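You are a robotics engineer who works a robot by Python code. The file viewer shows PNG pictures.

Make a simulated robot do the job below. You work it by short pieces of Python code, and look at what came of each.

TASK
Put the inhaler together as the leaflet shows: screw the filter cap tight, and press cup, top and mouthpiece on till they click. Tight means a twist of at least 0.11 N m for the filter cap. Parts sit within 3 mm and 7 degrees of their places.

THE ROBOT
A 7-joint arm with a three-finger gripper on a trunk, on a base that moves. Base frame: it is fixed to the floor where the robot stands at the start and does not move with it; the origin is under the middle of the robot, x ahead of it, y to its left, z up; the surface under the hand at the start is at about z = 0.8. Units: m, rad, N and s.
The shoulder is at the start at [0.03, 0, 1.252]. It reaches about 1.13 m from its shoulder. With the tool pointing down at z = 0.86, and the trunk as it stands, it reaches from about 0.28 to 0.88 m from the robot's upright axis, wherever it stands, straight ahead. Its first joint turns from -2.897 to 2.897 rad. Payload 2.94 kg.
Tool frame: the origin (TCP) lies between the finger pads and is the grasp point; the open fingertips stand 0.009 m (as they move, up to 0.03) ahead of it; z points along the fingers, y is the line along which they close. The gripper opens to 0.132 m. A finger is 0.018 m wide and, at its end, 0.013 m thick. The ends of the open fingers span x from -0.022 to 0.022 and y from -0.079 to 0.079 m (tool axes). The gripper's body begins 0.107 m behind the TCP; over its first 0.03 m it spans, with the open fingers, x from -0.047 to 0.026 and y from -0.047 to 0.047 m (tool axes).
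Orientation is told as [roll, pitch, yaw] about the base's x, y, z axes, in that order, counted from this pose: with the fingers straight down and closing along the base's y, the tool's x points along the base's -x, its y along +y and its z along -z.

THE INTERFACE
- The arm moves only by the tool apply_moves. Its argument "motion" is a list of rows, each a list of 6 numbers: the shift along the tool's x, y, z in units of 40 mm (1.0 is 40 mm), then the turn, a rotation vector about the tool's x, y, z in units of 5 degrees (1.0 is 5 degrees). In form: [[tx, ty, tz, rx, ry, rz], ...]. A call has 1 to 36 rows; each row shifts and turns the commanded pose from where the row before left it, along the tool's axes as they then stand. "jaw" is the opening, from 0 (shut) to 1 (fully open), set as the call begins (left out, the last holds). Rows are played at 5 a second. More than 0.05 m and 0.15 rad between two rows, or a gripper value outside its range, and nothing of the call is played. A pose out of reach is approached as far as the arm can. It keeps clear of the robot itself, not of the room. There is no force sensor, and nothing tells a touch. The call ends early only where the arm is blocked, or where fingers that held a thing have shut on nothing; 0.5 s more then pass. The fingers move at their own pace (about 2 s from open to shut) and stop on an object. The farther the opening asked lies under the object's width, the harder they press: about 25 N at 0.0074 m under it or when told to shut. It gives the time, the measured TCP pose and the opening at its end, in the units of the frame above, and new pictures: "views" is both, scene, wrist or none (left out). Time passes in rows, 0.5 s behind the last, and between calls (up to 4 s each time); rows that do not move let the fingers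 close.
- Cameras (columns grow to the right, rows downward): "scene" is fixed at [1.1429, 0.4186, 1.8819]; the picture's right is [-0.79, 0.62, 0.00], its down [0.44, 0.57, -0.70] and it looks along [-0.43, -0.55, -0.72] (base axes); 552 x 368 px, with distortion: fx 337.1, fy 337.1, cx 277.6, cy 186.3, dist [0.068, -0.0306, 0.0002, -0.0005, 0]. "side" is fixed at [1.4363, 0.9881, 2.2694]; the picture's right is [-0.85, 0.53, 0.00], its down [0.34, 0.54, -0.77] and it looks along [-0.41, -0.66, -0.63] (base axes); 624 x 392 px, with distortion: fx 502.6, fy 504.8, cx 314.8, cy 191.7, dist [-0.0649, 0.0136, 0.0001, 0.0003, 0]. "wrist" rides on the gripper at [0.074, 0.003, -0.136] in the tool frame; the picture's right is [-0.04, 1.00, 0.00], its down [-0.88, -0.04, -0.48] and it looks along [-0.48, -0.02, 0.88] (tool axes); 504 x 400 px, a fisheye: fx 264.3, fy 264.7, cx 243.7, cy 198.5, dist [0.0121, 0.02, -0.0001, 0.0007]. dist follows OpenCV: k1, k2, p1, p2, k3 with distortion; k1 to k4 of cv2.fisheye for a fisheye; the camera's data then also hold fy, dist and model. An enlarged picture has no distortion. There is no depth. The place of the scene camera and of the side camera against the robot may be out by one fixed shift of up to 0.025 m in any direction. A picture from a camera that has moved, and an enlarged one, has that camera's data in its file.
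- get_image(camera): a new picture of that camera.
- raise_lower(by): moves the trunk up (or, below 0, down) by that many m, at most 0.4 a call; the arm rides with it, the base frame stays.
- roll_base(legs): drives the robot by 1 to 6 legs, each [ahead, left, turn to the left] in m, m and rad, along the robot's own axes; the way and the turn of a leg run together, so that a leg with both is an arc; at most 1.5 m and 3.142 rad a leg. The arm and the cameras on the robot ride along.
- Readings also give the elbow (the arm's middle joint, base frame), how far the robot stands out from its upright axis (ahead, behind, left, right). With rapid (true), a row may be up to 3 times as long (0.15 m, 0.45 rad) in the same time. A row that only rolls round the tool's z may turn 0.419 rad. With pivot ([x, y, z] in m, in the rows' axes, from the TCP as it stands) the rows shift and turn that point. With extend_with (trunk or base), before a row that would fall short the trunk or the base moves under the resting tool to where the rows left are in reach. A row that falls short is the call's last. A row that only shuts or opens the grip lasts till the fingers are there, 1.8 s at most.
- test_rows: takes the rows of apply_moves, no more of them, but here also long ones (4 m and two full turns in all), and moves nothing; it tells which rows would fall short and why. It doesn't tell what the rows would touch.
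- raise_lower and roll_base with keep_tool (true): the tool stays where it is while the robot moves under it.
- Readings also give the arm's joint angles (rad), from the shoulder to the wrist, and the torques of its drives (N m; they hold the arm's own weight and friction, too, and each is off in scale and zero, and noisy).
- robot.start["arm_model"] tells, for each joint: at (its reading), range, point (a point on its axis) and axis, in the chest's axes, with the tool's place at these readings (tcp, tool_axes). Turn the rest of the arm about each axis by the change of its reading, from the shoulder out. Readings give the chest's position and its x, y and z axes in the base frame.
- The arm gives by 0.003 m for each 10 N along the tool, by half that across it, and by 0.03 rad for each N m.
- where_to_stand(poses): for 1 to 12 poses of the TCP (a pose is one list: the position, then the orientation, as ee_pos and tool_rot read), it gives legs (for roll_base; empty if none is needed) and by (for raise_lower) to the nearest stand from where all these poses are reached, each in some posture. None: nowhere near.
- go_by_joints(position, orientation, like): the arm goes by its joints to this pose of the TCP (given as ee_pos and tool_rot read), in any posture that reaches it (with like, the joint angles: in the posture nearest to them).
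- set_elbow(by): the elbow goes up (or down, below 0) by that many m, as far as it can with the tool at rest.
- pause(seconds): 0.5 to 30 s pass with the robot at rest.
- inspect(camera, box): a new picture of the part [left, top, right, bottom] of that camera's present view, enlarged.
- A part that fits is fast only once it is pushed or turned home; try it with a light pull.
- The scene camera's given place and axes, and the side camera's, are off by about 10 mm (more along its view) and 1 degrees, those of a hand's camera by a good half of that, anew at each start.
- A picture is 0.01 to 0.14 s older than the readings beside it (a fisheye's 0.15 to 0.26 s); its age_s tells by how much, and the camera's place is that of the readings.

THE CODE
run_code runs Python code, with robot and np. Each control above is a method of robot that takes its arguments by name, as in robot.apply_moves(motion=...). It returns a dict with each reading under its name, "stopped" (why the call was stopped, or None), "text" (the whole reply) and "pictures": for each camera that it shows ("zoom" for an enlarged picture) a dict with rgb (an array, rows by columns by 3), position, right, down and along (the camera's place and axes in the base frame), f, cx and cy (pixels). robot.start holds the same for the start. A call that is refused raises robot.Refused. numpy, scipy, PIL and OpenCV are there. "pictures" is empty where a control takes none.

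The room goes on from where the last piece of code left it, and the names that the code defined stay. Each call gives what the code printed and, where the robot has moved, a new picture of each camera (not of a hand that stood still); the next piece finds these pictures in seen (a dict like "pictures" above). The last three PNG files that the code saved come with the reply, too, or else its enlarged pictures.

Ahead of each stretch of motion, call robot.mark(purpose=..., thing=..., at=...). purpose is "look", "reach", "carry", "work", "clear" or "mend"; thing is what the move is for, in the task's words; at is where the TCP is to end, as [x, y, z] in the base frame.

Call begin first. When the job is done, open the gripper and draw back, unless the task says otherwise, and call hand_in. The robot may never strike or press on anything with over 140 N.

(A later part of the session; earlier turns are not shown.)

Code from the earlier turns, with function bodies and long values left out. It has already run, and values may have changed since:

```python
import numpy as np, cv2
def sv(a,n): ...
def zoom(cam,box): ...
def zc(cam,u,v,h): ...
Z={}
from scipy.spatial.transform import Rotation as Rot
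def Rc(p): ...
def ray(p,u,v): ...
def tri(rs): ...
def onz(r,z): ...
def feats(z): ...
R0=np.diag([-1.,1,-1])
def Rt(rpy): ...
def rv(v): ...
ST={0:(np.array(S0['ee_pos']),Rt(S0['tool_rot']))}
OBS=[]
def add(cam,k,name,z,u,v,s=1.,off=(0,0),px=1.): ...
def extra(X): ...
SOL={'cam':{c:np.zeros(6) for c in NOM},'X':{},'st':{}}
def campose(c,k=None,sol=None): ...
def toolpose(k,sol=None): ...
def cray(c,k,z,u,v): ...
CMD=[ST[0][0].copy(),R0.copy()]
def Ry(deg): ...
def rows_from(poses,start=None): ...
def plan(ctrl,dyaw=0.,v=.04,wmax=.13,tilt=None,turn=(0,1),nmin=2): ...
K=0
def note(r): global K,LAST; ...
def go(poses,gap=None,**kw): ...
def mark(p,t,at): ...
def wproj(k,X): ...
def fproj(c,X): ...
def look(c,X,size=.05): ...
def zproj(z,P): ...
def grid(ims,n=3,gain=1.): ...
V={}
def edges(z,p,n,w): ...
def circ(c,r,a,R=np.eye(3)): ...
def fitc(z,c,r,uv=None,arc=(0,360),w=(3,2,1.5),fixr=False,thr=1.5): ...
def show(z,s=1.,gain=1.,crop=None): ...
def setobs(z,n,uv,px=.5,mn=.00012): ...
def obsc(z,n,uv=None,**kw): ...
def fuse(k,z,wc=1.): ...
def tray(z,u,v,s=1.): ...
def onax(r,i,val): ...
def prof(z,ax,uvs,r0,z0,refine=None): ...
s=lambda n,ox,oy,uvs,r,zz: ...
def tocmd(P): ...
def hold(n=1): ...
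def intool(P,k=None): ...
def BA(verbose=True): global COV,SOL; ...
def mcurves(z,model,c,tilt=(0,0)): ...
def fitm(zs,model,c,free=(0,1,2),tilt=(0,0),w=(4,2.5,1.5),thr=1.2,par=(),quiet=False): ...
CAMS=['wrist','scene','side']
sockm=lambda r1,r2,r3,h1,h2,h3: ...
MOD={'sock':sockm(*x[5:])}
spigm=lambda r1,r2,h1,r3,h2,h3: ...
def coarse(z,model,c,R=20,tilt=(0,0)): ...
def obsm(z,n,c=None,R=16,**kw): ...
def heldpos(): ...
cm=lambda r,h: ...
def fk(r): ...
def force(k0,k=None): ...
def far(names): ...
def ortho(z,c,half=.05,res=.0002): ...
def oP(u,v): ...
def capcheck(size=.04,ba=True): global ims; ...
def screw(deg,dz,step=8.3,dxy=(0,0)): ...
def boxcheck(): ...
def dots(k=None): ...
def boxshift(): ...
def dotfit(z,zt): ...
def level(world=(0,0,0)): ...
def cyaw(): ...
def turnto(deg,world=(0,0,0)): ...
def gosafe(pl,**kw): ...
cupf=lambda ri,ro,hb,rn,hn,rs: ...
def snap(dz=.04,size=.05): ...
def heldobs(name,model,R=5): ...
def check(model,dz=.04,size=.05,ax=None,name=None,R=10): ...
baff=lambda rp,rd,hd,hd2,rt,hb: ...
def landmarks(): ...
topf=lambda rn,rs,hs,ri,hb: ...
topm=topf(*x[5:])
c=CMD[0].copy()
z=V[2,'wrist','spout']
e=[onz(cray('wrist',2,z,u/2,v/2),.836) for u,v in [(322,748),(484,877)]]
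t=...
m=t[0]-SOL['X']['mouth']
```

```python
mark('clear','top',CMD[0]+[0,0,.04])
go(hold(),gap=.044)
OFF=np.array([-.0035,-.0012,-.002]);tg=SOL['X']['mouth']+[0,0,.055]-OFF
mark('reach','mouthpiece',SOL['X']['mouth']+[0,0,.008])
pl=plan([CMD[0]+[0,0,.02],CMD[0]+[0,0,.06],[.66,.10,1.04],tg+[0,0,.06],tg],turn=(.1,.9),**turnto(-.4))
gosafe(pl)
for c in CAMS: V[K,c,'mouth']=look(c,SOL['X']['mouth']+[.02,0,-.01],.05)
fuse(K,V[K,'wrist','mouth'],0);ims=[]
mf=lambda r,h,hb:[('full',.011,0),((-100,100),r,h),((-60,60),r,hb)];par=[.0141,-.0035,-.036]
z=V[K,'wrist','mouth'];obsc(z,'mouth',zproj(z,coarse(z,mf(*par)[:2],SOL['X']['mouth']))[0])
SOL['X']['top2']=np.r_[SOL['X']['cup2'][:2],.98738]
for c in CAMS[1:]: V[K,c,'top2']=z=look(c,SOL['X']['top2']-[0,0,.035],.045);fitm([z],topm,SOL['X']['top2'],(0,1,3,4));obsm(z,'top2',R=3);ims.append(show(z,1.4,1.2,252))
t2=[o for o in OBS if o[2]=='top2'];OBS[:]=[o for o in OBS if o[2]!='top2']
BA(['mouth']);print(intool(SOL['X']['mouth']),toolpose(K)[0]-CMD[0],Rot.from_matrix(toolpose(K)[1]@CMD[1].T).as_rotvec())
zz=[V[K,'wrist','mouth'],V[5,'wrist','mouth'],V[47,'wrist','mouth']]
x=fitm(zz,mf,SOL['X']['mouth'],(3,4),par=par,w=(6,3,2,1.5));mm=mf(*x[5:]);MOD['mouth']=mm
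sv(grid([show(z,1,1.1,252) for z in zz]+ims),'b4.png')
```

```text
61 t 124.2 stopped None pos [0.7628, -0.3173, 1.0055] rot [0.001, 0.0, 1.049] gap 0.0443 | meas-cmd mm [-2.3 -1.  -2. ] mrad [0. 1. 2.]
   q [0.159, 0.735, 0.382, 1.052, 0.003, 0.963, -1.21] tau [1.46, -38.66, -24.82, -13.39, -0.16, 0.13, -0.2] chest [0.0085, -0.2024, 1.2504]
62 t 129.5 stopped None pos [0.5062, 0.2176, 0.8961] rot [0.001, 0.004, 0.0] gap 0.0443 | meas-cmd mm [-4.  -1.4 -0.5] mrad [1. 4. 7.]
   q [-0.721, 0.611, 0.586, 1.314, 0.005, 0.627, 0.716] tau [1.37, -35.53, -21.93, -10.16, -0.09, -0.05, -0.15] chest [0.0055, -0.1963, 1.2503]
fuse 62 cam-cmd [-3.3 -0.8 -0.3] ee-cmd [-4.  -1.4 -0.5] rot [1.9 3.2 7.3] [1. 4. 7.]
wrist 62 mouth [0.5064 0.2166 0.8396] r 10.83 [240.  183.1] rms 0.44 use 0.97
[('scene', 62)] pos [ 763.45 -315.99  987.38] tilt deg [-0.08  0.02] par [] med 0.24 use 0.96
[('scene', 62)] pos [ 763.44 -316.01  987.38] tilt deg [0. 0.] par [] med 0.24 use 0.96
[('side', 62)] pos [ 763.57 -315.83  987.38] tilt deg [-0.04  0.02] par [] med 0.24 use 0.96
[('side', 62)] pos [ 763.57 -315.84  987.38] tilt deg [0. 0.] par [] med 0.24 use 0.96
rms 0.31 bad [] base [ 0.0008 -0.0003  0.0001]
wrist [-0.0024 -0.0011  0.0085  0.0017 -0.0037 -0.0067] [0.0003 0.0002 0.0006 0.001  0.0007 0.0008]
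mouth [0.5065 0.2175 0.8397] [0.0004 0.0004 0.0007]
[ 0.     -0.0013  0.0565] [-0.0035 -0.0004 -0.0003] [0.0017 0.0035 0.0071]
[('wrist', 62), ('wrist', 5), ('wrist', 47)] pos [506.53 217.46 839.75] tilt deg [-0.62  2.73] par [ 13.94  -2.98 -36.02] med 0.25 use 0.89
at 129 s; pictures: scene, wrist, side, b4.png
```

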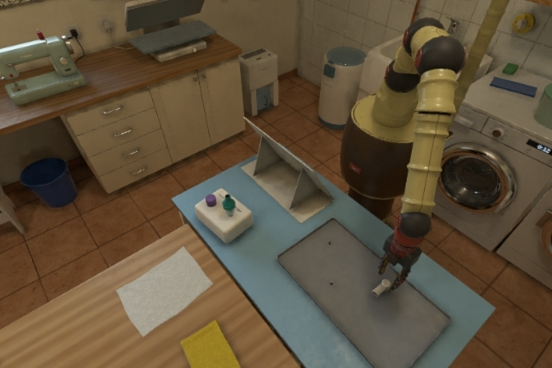

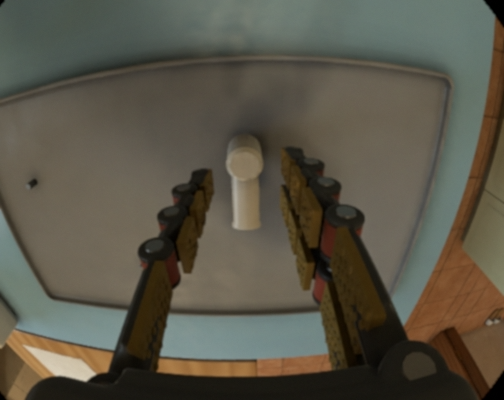

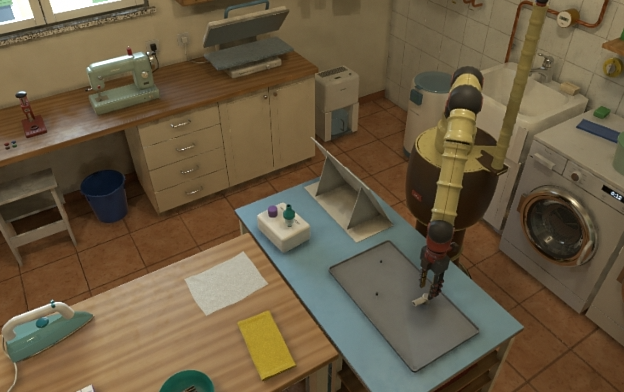

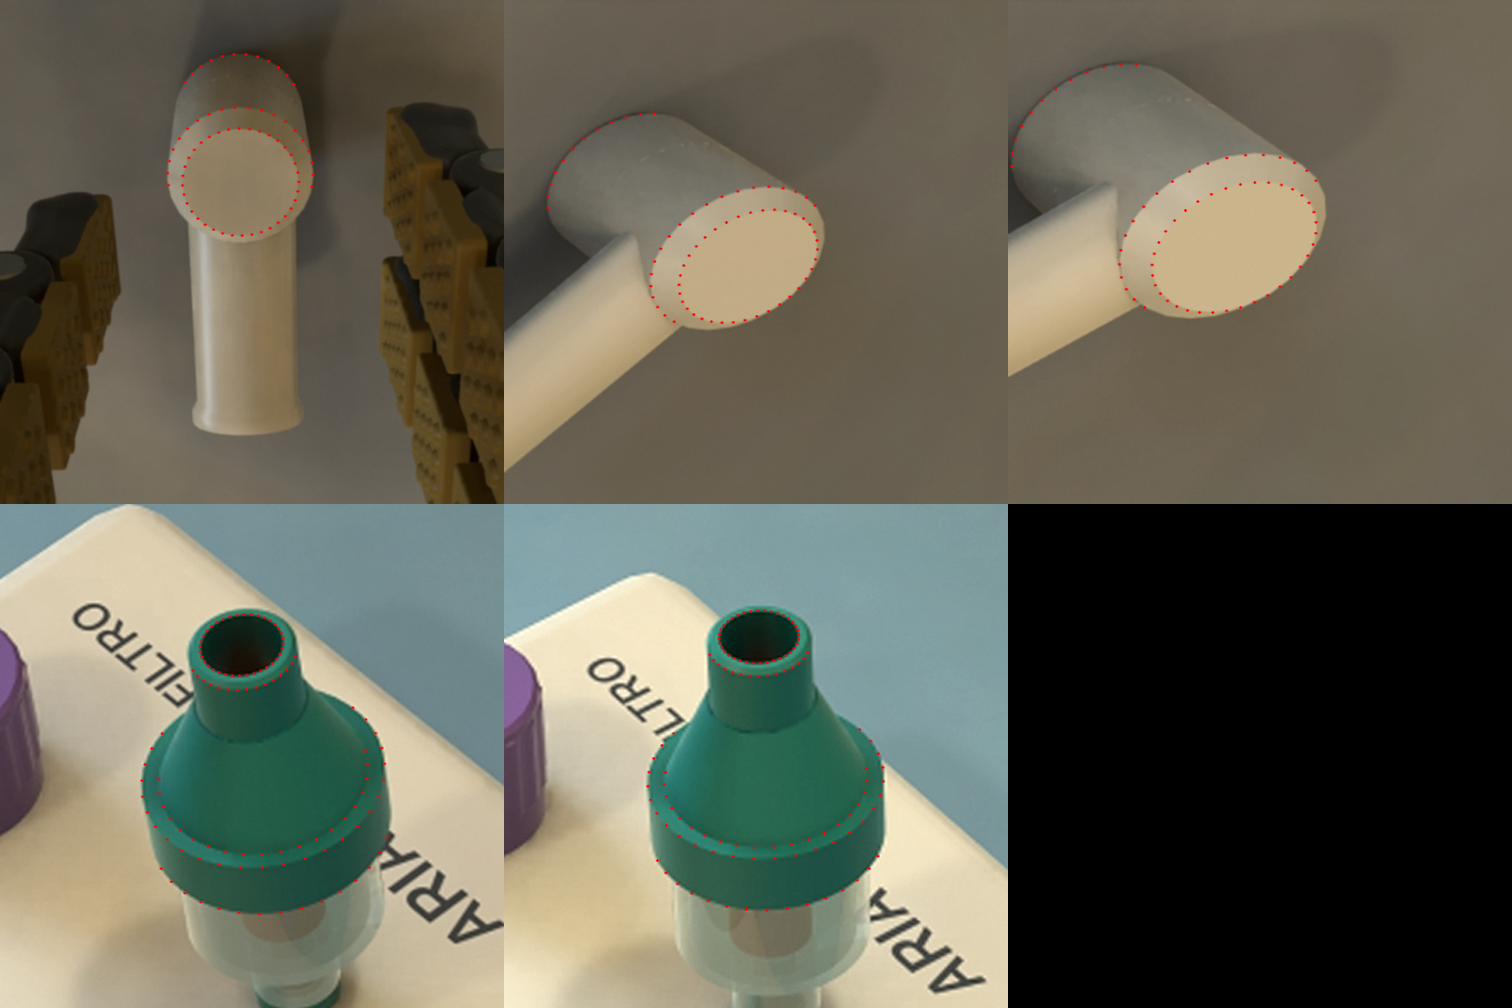

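```python
zz=[V[k,'wrist','mouth'] for k in(62,5,47,38,50,54,4)]+[Z['scene','mouth'],Z['side','mouth']]
x=fitm(zz,mf,SOL['X']['mouth'],(0,1,2,3,4),x[3:5],par=x[5:],w=(4,3,2,1.5));mm=mf(*x[5:]);mt=x[3:5];assert abs(np.degrees(mt[1])-2.7)<.7
y=fitm(zz[:1],mm,x[:3],(0,1),mt);Pm=y[:3]
Rm=rv([mt[0],mt[1],0]);Rw=Rm@Ry(-.3);tv=Rot.from_matrix(Rw@toolpose(K)[1].T).as_rotvec()
tg=tocmd(Pm-Rw@[0,.0004,.009]);mark('reach','mouthpiece',tg)
go(plan([tg+Rm@[0,0,.03],tg],v=.018,tilt=tv,turn=(0,.6)))
V[K,'wrist','mouth']=z=look('wrist',Pm+[.01,0,-.01],.045);fuse(K,z,0);x=fitm([z],mm,coarse(z,mm,Pm,20,mt),(0,1),mt);e=intool(x[:3]);print(e);ims=[show(z,1,1.3)]
e=(e-[0,.0004,0])*[1,1,0];assert np.abs(e).max()<.002
go([(CMD[0]+CMD[1]@e*.7,CMD[1])]*3 if np.abs(e).max()>.0006 else hold(),gap=.018)
V[K,'wrist','mouth']=z=look('wrist',Pm+[.01,0,-.01],.045);fuse(K,z,0);x=fitm([z],mm,coarse(z,mm,Pm,20,mt),(0,1,3,4),mt);HT=intool(x[:3]);print(HT,Rot.from_matrix(toolpose(K)[1]@R0.T).as_rotvec(degrees=True));ims.append(show(z,1,1.3))
z=look('side',Pm,.045);ims.append(show(z,1.4,1.3,252))
sv(grid(ims),'b5.png')
```

```text
[('wrist', 62), ('wrist', 5), ('wrist', 47), ('wrist', 38), ('wrist', 50), ('wrist', 54), ('wrist', 4), ('scene', 0), ('side', 0)] pos [506.46 217.45 839.73] tilt deg [-0.65  2.59] par [ 13.94  -3.05 -35.98] med 0.26 use 0.90
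[('wrist', 62)] pos [506.54 217.45 839.73] tilt deg [-0.65  2.59] par [] med 0.26 use 0.99
63 t 130.9 stopped None pos [0.5073, 0.2179, 0.8495] rot [-0.013, 0.038, -0.009] gap 0.0443 | meas-cmd mm [-3.1  0.4  0.4] mrad [ 0. -3.  4.]
   q [-0.714, 0.712, 0.586, 1.25, 0.028, 0.623, 0.7] tau [1.2, -36.36, -21.84, -9.26, -0.03, 0.0, -0.23] chest [0.0057, -0.1961, 1.2503]
fuse 63 cam-cmd [-4.4 -0.5 -2.2] ee-cmd [-3.1  0.4  0.4] rot [-0.5 -2.3  3.2] [ 0.5 -3.5  3.6]
[('wrist', 63)] pos [506.03 218.47 839.73] tilt deg [-0.65  2.59] par [] med 0.25 use 1.00
[0.0003 0.0011 0.0085]
64 t 132.3 stopped None pos [0.5071, 0.2174, 0.8492] rot [-0.01, 0.044, -0.011] gap 0.0274 | meas-cmd mm [-3.1 -0.6  0.1] mrad [4. 2. 1.]
   q [-0.712, 0.714, 0.586, 1.248, 0.035, 0.627, 0.691] tau [0.77, -36.51, -21.83, -9.62, -0.14, 0.19, -0.12] chest [0.0057, -0.1962, 1.2503]
fuse 64 cam-cmd [-3.5 -1.8 -1.7] ee-cmd [-3.1 -0.6  0.1] rot [1.4 0.8 3.3] [3.5 2.5 1.4]
[('wrist', 64)] pos [504.79 216.67 839.73] tilt deg [1.02 1.29] par [] med 0.25 use 0.99
[ 0.0017 -0.0001  0.0086] [-0.6193  2.4762 -0.5653]
at 132 s; pictures: scene, wrist, side, b5.png
```

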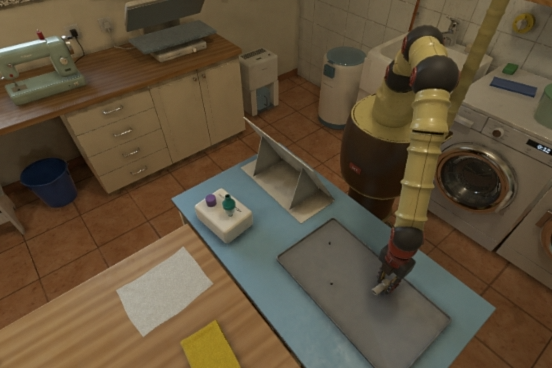

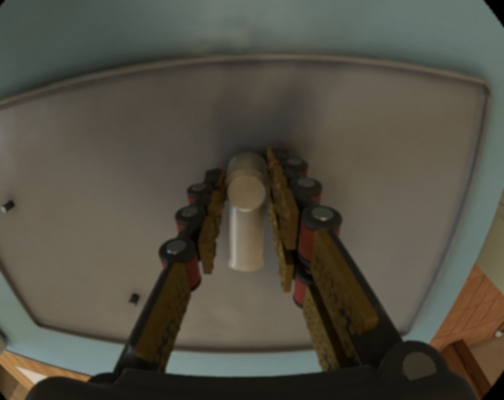

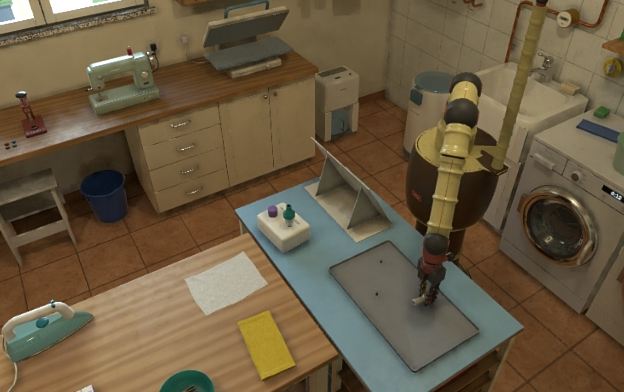

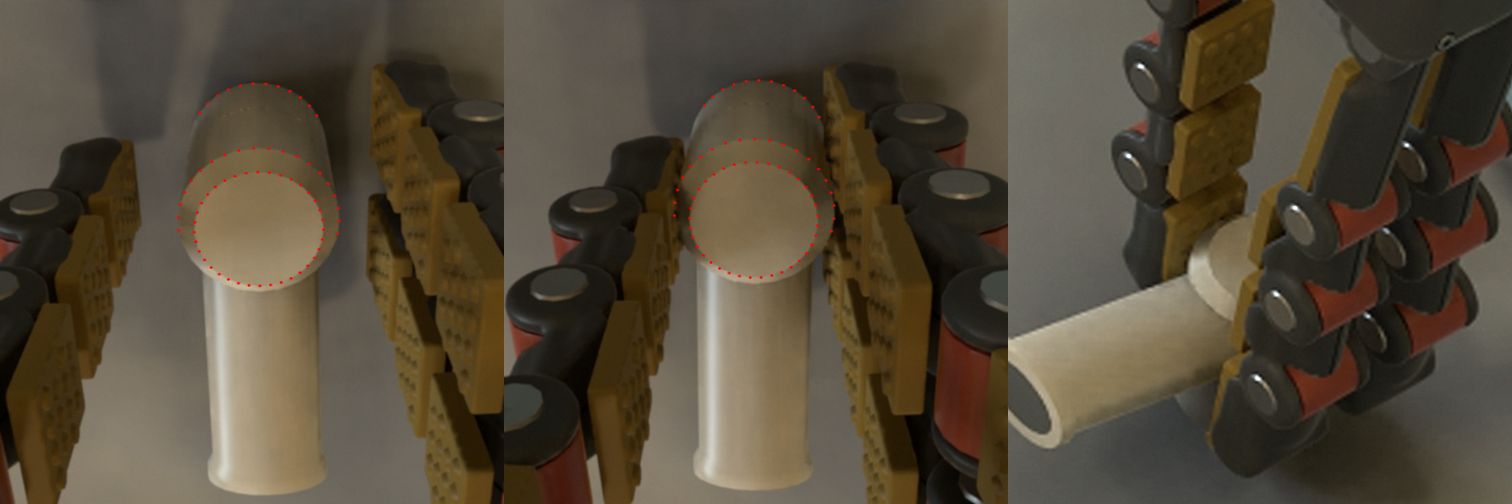

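```python
AXT=toolpose(K)[1].T@rv([x[3],x[4],0])@[0,0,1]
def spoutdir(z,uvs,c,tilt):
    n=rv([tilt[0],tilt[1],0])@[0,0,1];P=[]
    for uv in uvs:
        o,d=cray(z['cam'],z['k'],z,*uv);P.append(o+d*((c-n*.002-o)@n)/(d@n))
    m=np.mean(P,0)-c;return np.degrees(np.arctan2(m[1],m[0])),np.hypot(*m[:2])
print(spoutdir(V[K,'wrist','mouth'],[(693-504,471),(812-504,471)],x[:3],x[3:5]))
sd=spoutdir(V[K,'wrist','mouth'],[(693-504,471),(812-504,471)],x[:3],x[3:5])[0];yw=cyaw()+(186.85-360-sd);print(yw)
OFF=np.array([-.002,-.001,-.0025])
tg=SOL['X']['top2']+[0,0,.036+.014]-Ry(yw)@HT-OFF
mark('carry','mouthpiece',tg-[0,0,.028])
pl=plan([CMD[0]+[.0007,-.0004,.04],CMD[0]+[.002,0,.13],[.75,-.10,1.11],tg+[0,0,.05],tg],turn=(.08,.95),wmax=.145,**turnto(yw));print(len(pl),np.array([p for p,_ in pl]).round(3)[::2])
gosafe(pl);snap(.035,.055);ims=[];kf=K
for c in CAMS:
    z=V[K,c,'held'];z['ov']=mcurves(z,mm,heldpos())+mcurves(z,topm,SOL['X']['top2']);ims.append(show(z,1.2 if c=='wrist' else 1.6,1.1,300))
sv(grid(ims),'b6.png')
```

```text
(np.float64(-2.6895093052694357), np.float64(0.057280799159085356))
-171.18188242103435
27 [[ 0.51   0.218  0.859]
 [ 0.511  0.218  0.911]
 [ 0.524  0.201  0.965]
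 [ 0.556  0.159  0.997]
 [ 0.591  0.113  1.021]
 [ 0.626  0.066  1.041]
 [ 0.66   0.019  1.06 ]
 [ 0.692 -0.032  1.077]
 [ 0.721 -0.085  1.092]
 [ 0.744 -0.141  1.102]
 [ 0.756 -0.202  1.105]
 [ 0.76  -0.263  1.097]
 [ 0.763 -0.309  1.07 ]
 [ 0.764 -0.315  1.049]]
65 t 138.8 stopped None pos [0.7639, -0.3149, 1.0464] rot [-0.004, -0.002, -2.987] gap 0.0274 | meas-cmd mm [ 0.1  0.3 -2.1] mrad [4. 3. 0.]
   q [0.157, 0.703, 0.351, 1.059, 0.003, 1.025, 2.827] tau [0.7, -40.39, -24.97, -13.62, -0.17, -0.04, -0.12] chest [0.0078, -0.2028, 1.2502]
fuse 65 cam-cmd [-0.3 -0.4 -3.9] ee-cmd [ 0.1  0.3 -2.1] rot [3.3 1.2 1.7] [3.6 2.6 0.4]
at 139 s; pictures: scene, wrist, side, b6.png
```

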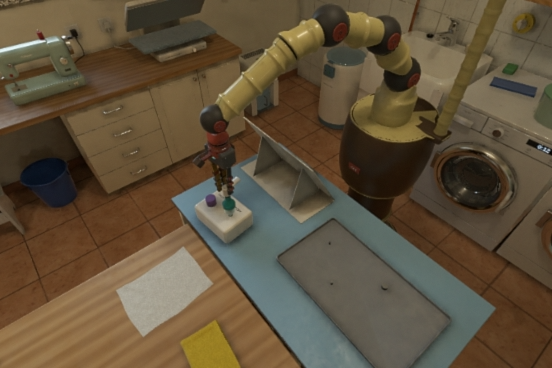

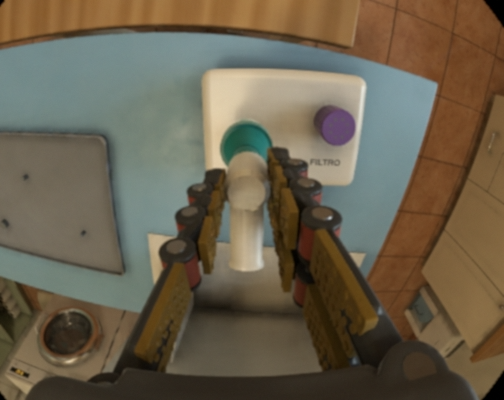

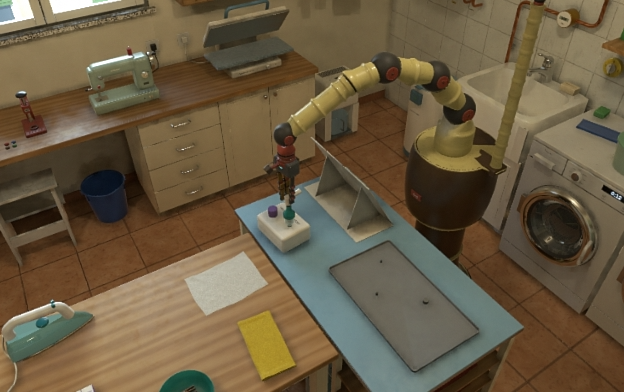

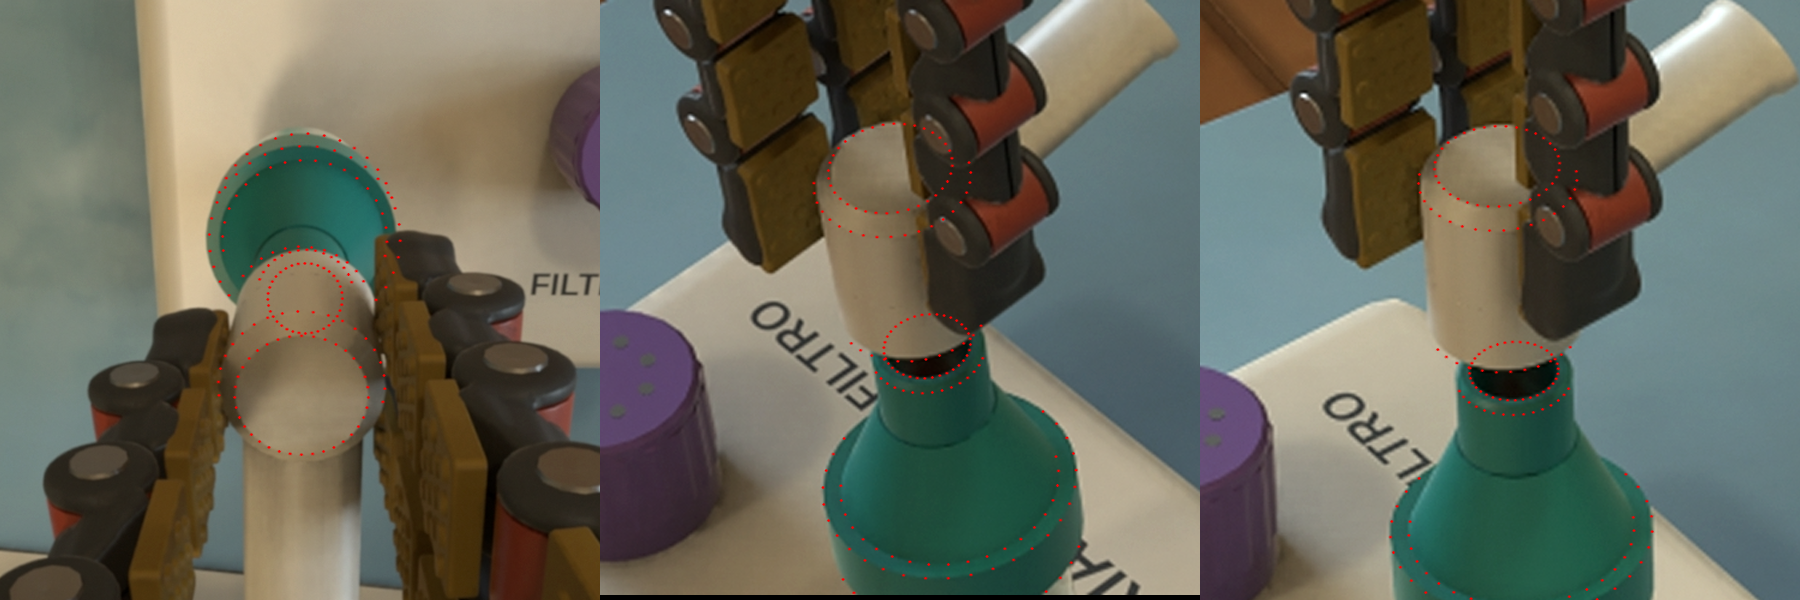

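```python
ims=[];landmarks()
z=V[K,'wrist','held'];m=[((-80,80),topm[2][1],topm[2][2]),((-80,80),topm[3][1],topm[3][2]),topm[4]];x=fitm([z],m,coarse(z,m,SOL['X']['top2'],10),(0,1));setobs(z,'top2',zproj(z,x[:3])[0]);OBS.extend(t2);ims.append(show(z))
V[K,'wrist','l4']=z=look('wrist',SOL['X']['l4'],.03);z['ov']=[zproj(z,SOL['X']['l4'])];ims.append(show(z))
BA(['top2','cup2']);print(heldpos(),toolpose(K)[0]-CMD[0],Rot.from_matrix(toolpose(K)[1]@CMD[1].T).as_rotvec())
a=toolpose(K)[1]@AXT;t0=np.array([-a[1],a[0]]);print('expected tilt',np.degrees(t0))
mm2=mm+[('side',mm[1][1],-.006,-.034)]
for c in CAMS:
    V[K,c,'h2']=z=look(c,heldpos()-[0,0,.018],.03);m=mm if c=='wrist' else mm2;fitm([z],m,coarse(z,m,heldpos(),7,t0),(0,1,3,4),t0);ims.append(show(z,1 if c=='wrist' else 1.6,1.2,252))
x=fitm([V[K,c,'h2'] for c in CAMS],mm,heldpos(),(0,1,2,3,4),t0,w=(6,4,2.5,1.5));b=x[:3]+rv([x[3],x[4],0])@[0,0,-.036];print('end - neck',(b-SOL['X']['top2'])*1e3,intool(x[:3]))
sv(grid(ims),'b7.png')
V[K,'wrist','sp']=z=look('wrist',heldpos()+[-.025,0,0],.04);V[K,'wrist','box']=z2=look('wrist',[.77,-.36,.882],.11)
sv(grid([show(z,1.6),show(z2,1.6)]),'b8.png')
```

```text
[('wrist', 65)] pos [ 789.21 -407.12  916.72] tilt deg [0. 0.] par [] med 0.18 use 0.58
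[('wrist', 65)] pos [ 763.37 -314.98  987.38] tilt deg [0. 0.] par [] med 0.24 use 0.91
rms 0.31 bad [] base [ 0.0008 -0.0003  0.    ]
wrist [-0.0024 -0.001   0.0086  0.0018 -0.0036 -0.0066] [0.0003 0.0002 0.0006 0.001  0.0007 0.0008]
cup2 [ 0.7634 -0.3157  0.9453] [0.0003 0.0004 0.0007]
top2 [ 0.7634 -0.3157  0.9875] [0.0003 0.0004 0.0008]
[ 0.7654 -0.3155  1.037 ] [-0.     -0.0007 -0.0029] [0.003  0.0018 0.001 ]
expected tilt [-1.627   1.0113]
[('wrist', 65)] pos [ 765.4  -315.63 1037.03] tilt deg [-1.54  0.96] par [] med 0.27 use 0.89
[('scene', 65)] pos [ 765.18 -314.18 1037.03] tilt deg [-1.25  1.08] par [] med 0.25 use 0.67
[('side', 65)] pos [ 765.12 -314.12 1037.03] tilt deg [-1.69  0.9 ] par [] med 0.24 use 0.71
[('wrist', 65), ('scene', 65), ('side', 65)] pos [ 764.83 -315.71 1035.72] tilt deg [-1.47  0.73] par [] med 0.36 use 0.67
end - neck [ 0.9731 -0.8839 12.2463] [0.0011 0.     0.01  ]
at 139 s; pictures: b7.png, b8.png
```

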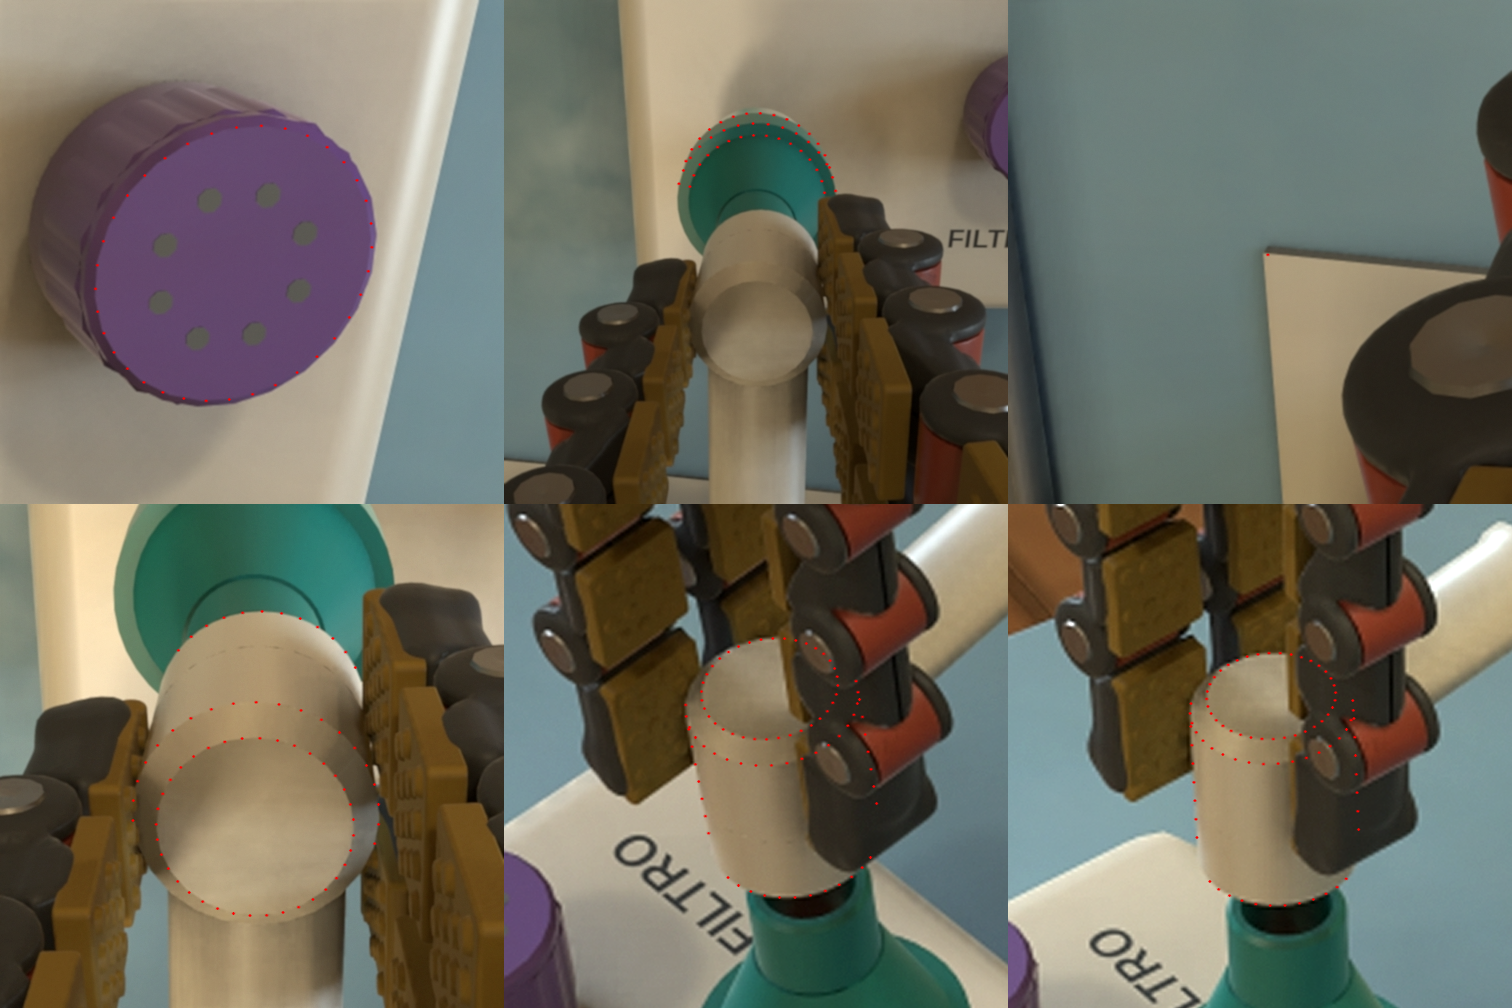

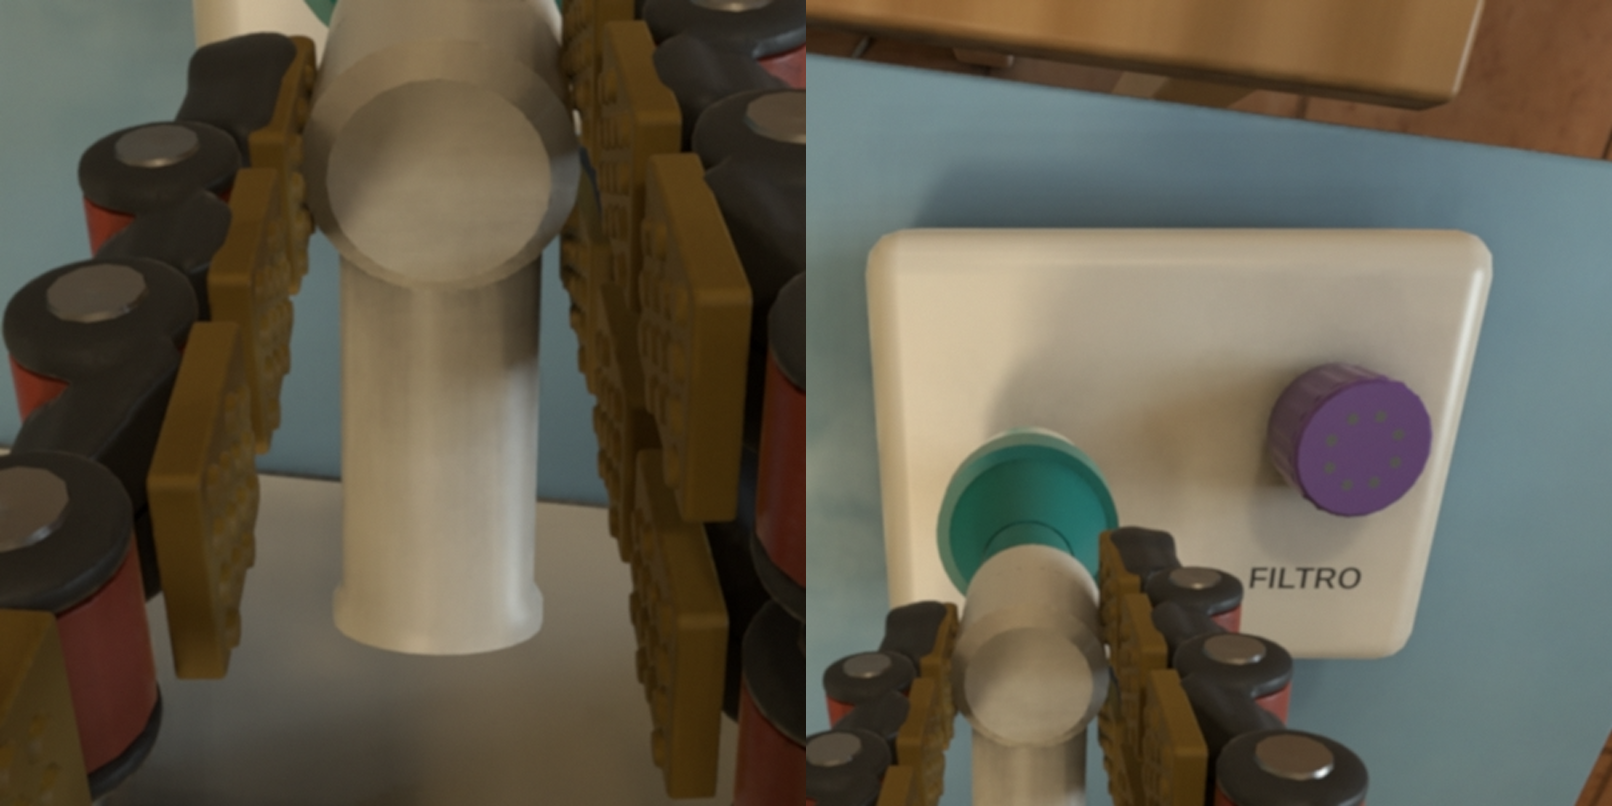

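```python
print(spoutdir(V[K,'wrist','sp'],[(333/1.6,608/1.6),(543/1.6,608/1.6)],x[:3],x[3:5]));a,b=[onz(cray('wrist',K,z2,(u-806)/1.6,v/1.6),.878) for u,v in[(920,229),(1450,229)]];print('box',np.degrees(np.arctan2(*(a-b)[[1,0]]))-90)
HT=np.array([.0011,0,.0099]);R1=rv(np.radians([1.5,-.92,0]))@CMD[1];c=CMD[0]+CMD[1]@HT-R1@HT+[-.0013,-.0001,-.009]
go(plan([c],v=.005,tilt=np.radians([1.5,-.92,0]),turn=(0,.7)))
snap(.035,.055);ims=[];landmarks()
z=V[K,'wrist','held'];m=[((-80,80),topm[2][1],topm[2][2]),((-80,80),topm[3][1],topm[3][2]),topm[4]];x=fitm([z],m,coarse(z,m,SOL['X']['top2'],10),(0,1));setobs(z,'top2',zproj(z,x[:3])[0]);ims.append(show(z))
BA(['top2']);print(heldpos())
for c in CAMS:
    V[K,c,'h2']=z=look(c,heldpos()-[0,0,.018],.03);m=mm if c=='wrist' else mm2;fitm([z],m,coarse(z,m,heldpos(),5),(0,1,3,4));ims.append(show(z,1 if c=='wrist' else 1.6,1.2,252))
x=fitm([V[K,c,'h2'] for c in CAMS],mm,heldpos(),(0,1,2,3,4));b=x[:3]+rv([x[3],x[4],0])@[0,0,-.036];print('end - neck',(b-SOL['X']['top2'])*1e3,intool(x[:3]))
sv(grid(ims[2:]+ims[:2]),'b9.png')
```

```text
(np.float64(-173.04458364628783), np.float64(0.05624697912884121))
box 6.656848057319166
66 t 139.8 stopped None pos [0.7616, -0.3148, 1.0363] rot [-0.025, 0.018, -2.985] gap 0.0274 | meas-cmd mm [-0.7  0.7 -3.2] mrad [1. 2. 3.]
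   q [0.168, 0.693, 0.368, 1.079, 0.035, 0.986, 2.8] tau [1.39, -39.91, -24.94, -13.6, -0.12, -0.06, -0.2] chest [0.0078, -0.2028, 1.2502]
fuse 66 cam-cmd [-2.7 -0.9 -4.4] ee-cmd [-0.7  0.7 -3.2] rot [-0.2  1.8  3.6] [1.3 2.1 2.7]
[('wrist', 66)] pos [ 788.61 -407.97  916.66] tilt deg [0. 0.] par [] med 0.31 use 0.54
[('wrist', 66)] pos [ 762.7  -316.01  987.49] tilt deg [0. 0.] par [] med 0.25 use 0.91
rms 0.32 bad [] base [ 0.0007 -0.0003 -0.    ]
wrist [-0.0024 -0.001   0.0085  0.0018 -0.0036 -0.0066] [0.0003 0.0002 0.0006 0.0009 0.0007 0.0008]
top2 [ 0.7632 -0.3159  0.9874] [0.0003 0.0003 0.0008]
[ 0.7624 -0.3151  1.0259]
[('wrist', 66)] pos [ 762.43 -315.22 1025.87] tilt deg [-0.16 -0.21] par [] med 0.38 use 0.90
[('scene', 66)] pos [ 761.68 -316.1  1025.87] tilt deg [0.55 0.15] par [] med 0.25 use 0.76
[('side', 66)] pos [ 761.47 -316.45 1025.87] tilt deg [0.16 0.25] par [] med 0.20 use 0.71
[('wrist', 66), ('scene', 66), ('side', 66)] pos [ 762.94 -315.18 1027.13] tilt deg [-0.15 -0.  ] par [] med 0.45 use 0.62
end - neck [-0.2786  0.6714  3.7626] [0.0017 0.0001 0.0086]
at 140 s; pictures: scene, wrist, side, b9.png
```

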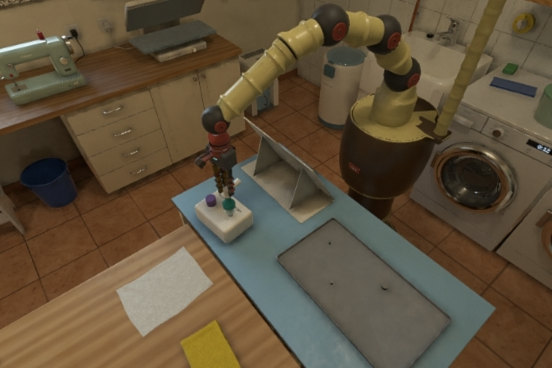

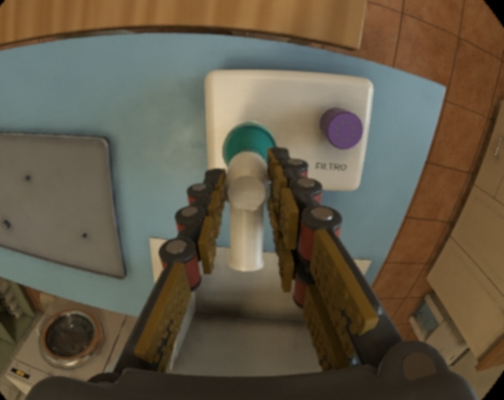

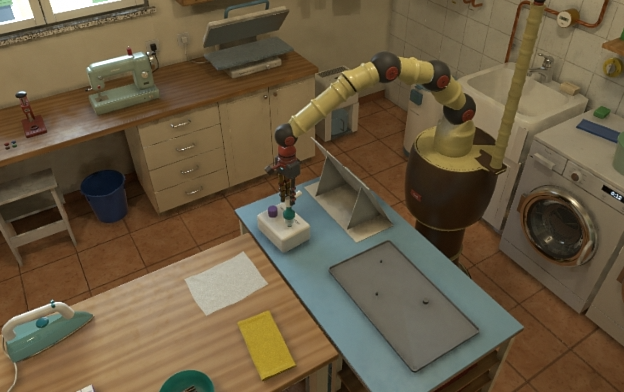

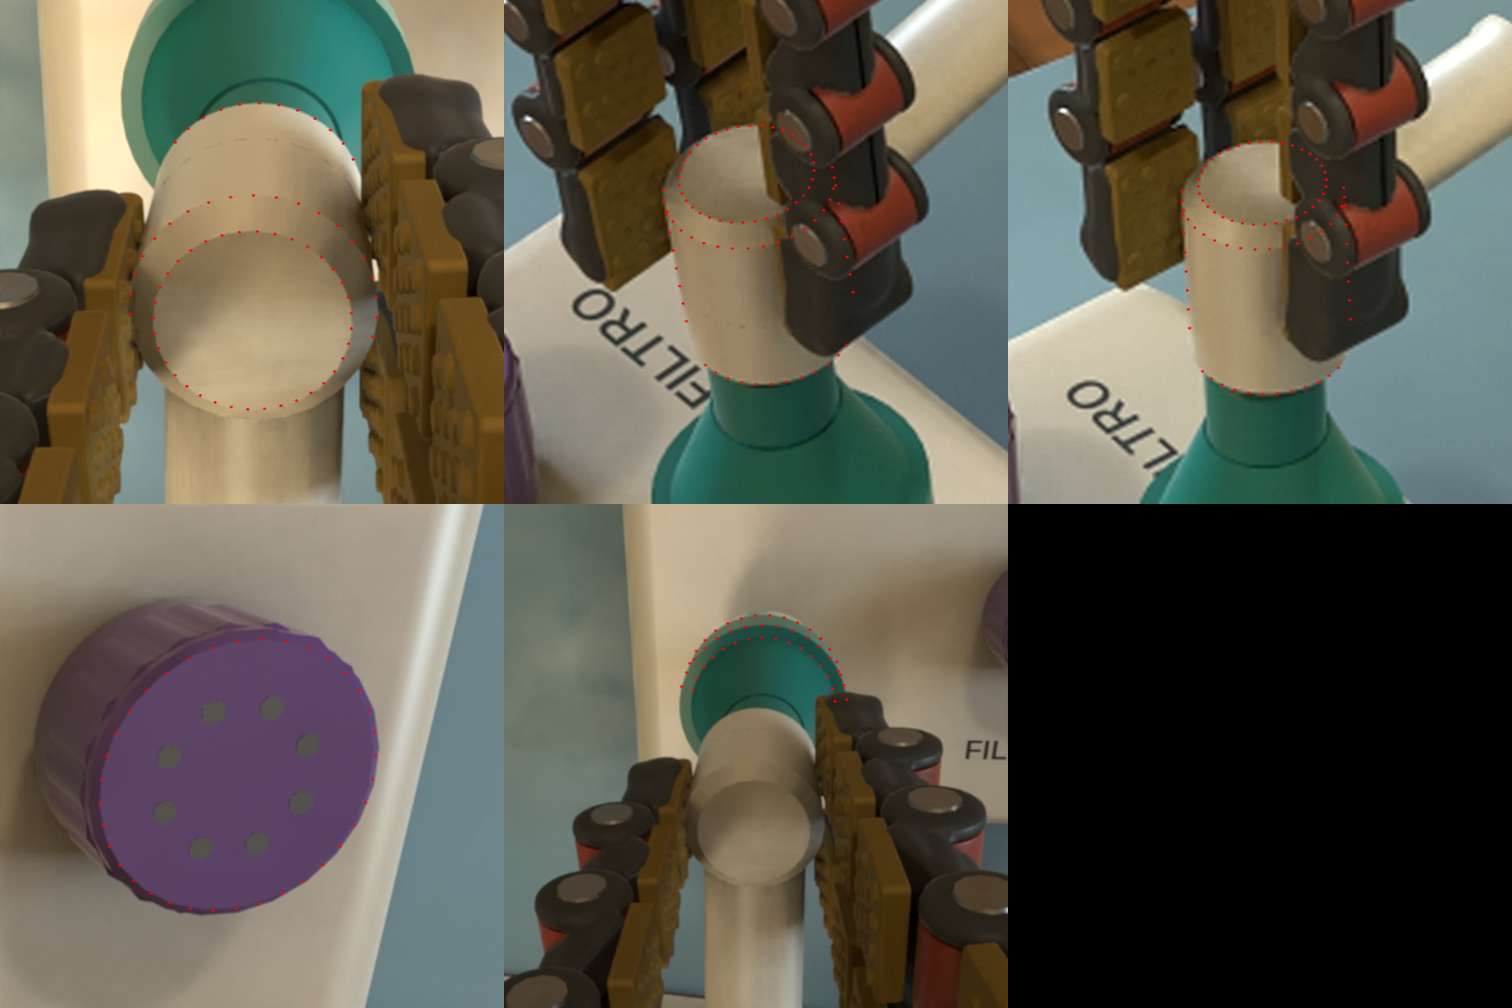

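```python
HT=np.array([.0014,0,.0093]);c=CMD[0]+[.00045,-.0007,0]
go([(c+[0,0,-h],CMD[1]) for h in(.0015,.004,.007,.010)]);force([65,66]);zt=check(mm,dz=.025,ax=SOL['X']['top2'],R=6)
```

```text
67 t 140.9 stopped None pos [0.7624, -0.3173, 1.0268] rot [-0.023, 0.02, -2.985] gap 0.0274 | meas-cmd mm [-0.4 -1.1 -2.7] mrad [-0. -0.  3.]
   q [0.168, 0.703, 0.372, 1.075, 0.035, 0.972, 2.8] tau [0.12, -37.62, -23.5, -12.34, -0.05, 0.07, -0.1] chest [0.0074, -0.203, 1.2503]
   force on tool [ 0.2 -0.7  2.9] twist 0.04
fuse 67 cam-cmd [-1.8 -1.  -2.5] ee-cmd [-0.4 -1.1 -2.7] rot [-1.2 -1.5  2. ] [-0.4 -0.2  2.6]
[('scene', 67)] pos [ 762.91 -315.94 1018.44] tilt deg [0. 0.] par [] med 0.24 use 0.73
[('side', 67)] pos [ 762.88 -315.94 1018.54] tilt deg [0. 0.] par [] med 0.22 use 0.74
[('wrist', 67)] pos [ 763.37 -316.88 1017.97] tilt deg [-0.22 -0.31] par [] med 0.19 use 0.99
   in tool [1.5 0.1 9. ] z 1018.49
at 141 s; pictures: scene, wrist, side, k67.png
```

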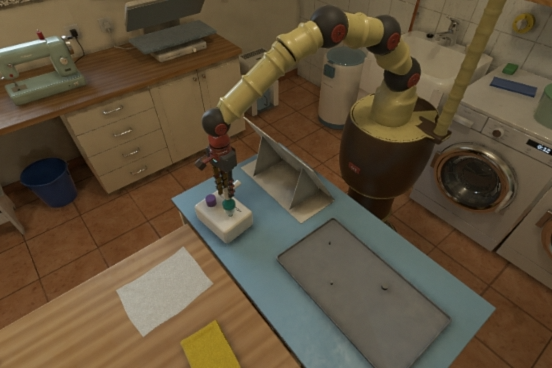

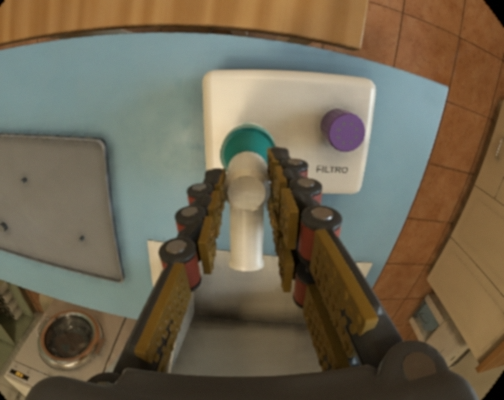

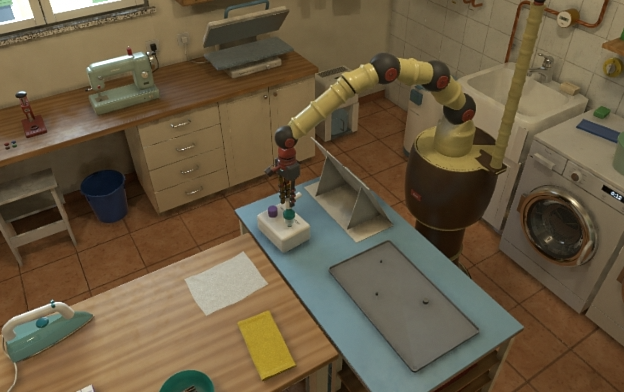

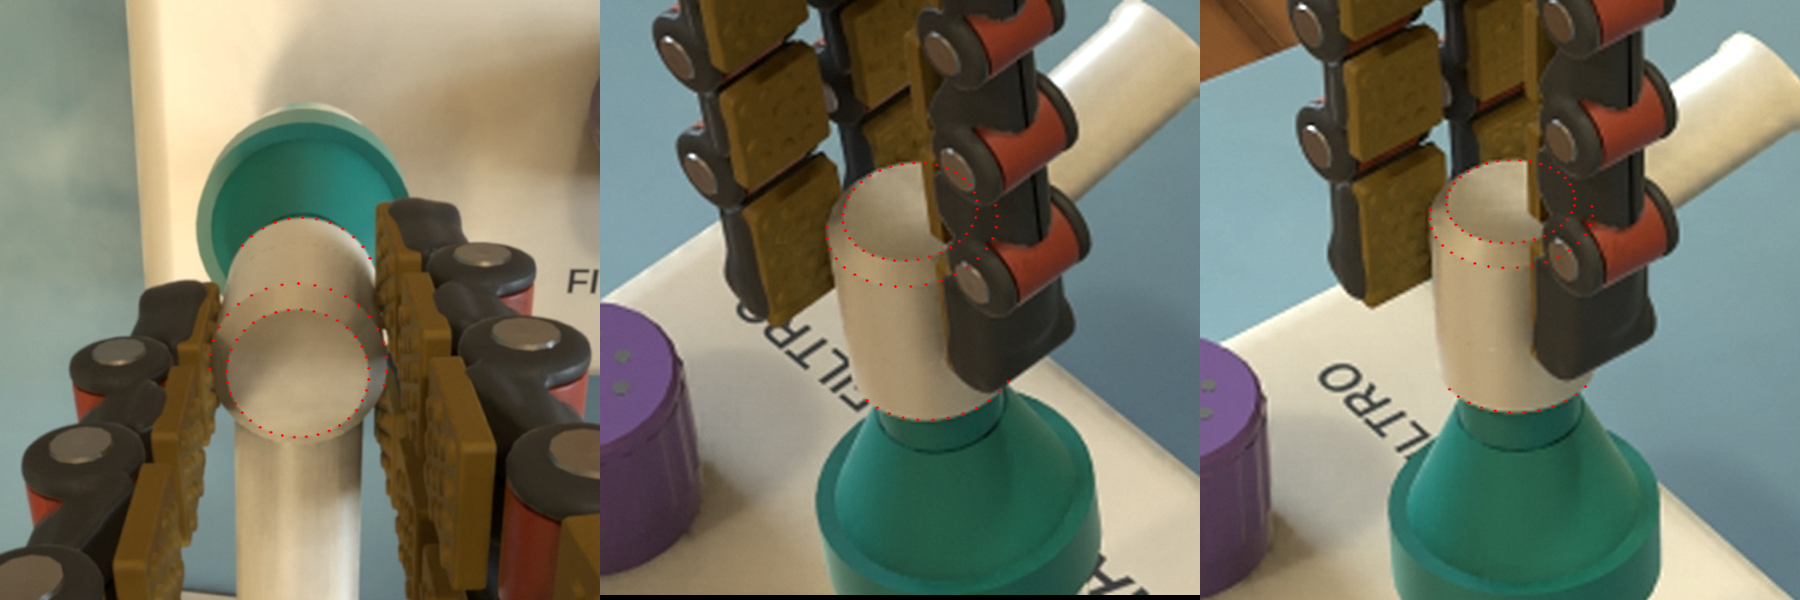

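```python
c=CMD[0]+[.0001,0,0];mark('work','mouthpiece',c-[0,0,.009])
go([(c+[0,0,-h],CMD[1]) for h in(.0025,.005,.008,.011,.0135,.0155)]);force([65,66]);zt=check(mm,dz=.025,ax=SOL['X']['top2'],R=6)
```

```text
68 t 143.0 stopped None pos [0.762, -0.3165, 1.0179] rot [-0.022, 0.023, -2.986] gap 0.027 | meas-cmd mm [-0.9 -0.3  3.9] mrad [-1. -3.  2.]
   q [0.168, 0.721, 0.374, 1.066, 0.035, 0.962, 2.8] tau [0.52, -28.64, -17.51, -9.55, 0.04, -0.43, -0.15] chest [0.0046, -0.203, 1.252]
   force on tool [-2.2 -0.7 14.9] twist 0.02
fuse 68 cam-cmd [-0.7 -1.2  3.6] ee-cmd [-0.9 -0.3  3.9] rot [-1.  -1.9  2.2] [-0.9 -3.3  1.6]
[('scene', 68)] pos [ 763.2  -315.94 1008.78] tilt deg [0. 0.] par [] med 0.25 use 0.78
[('side', 68)] pos [ 763.19 -315.94 1008.83] tilt deg [0. 0.] par [] med 0.24 use 0.73
[('wrist', 68)] pos [ 763.8  -316.63 1008.69] tilt deg [-0.1  -0.25] par [] med 0.22 use 0.96
   in tool [1.5 0.1 9.1] z 1008.80
at 143 s; pictures: scene, wrist, side, k68.png
```

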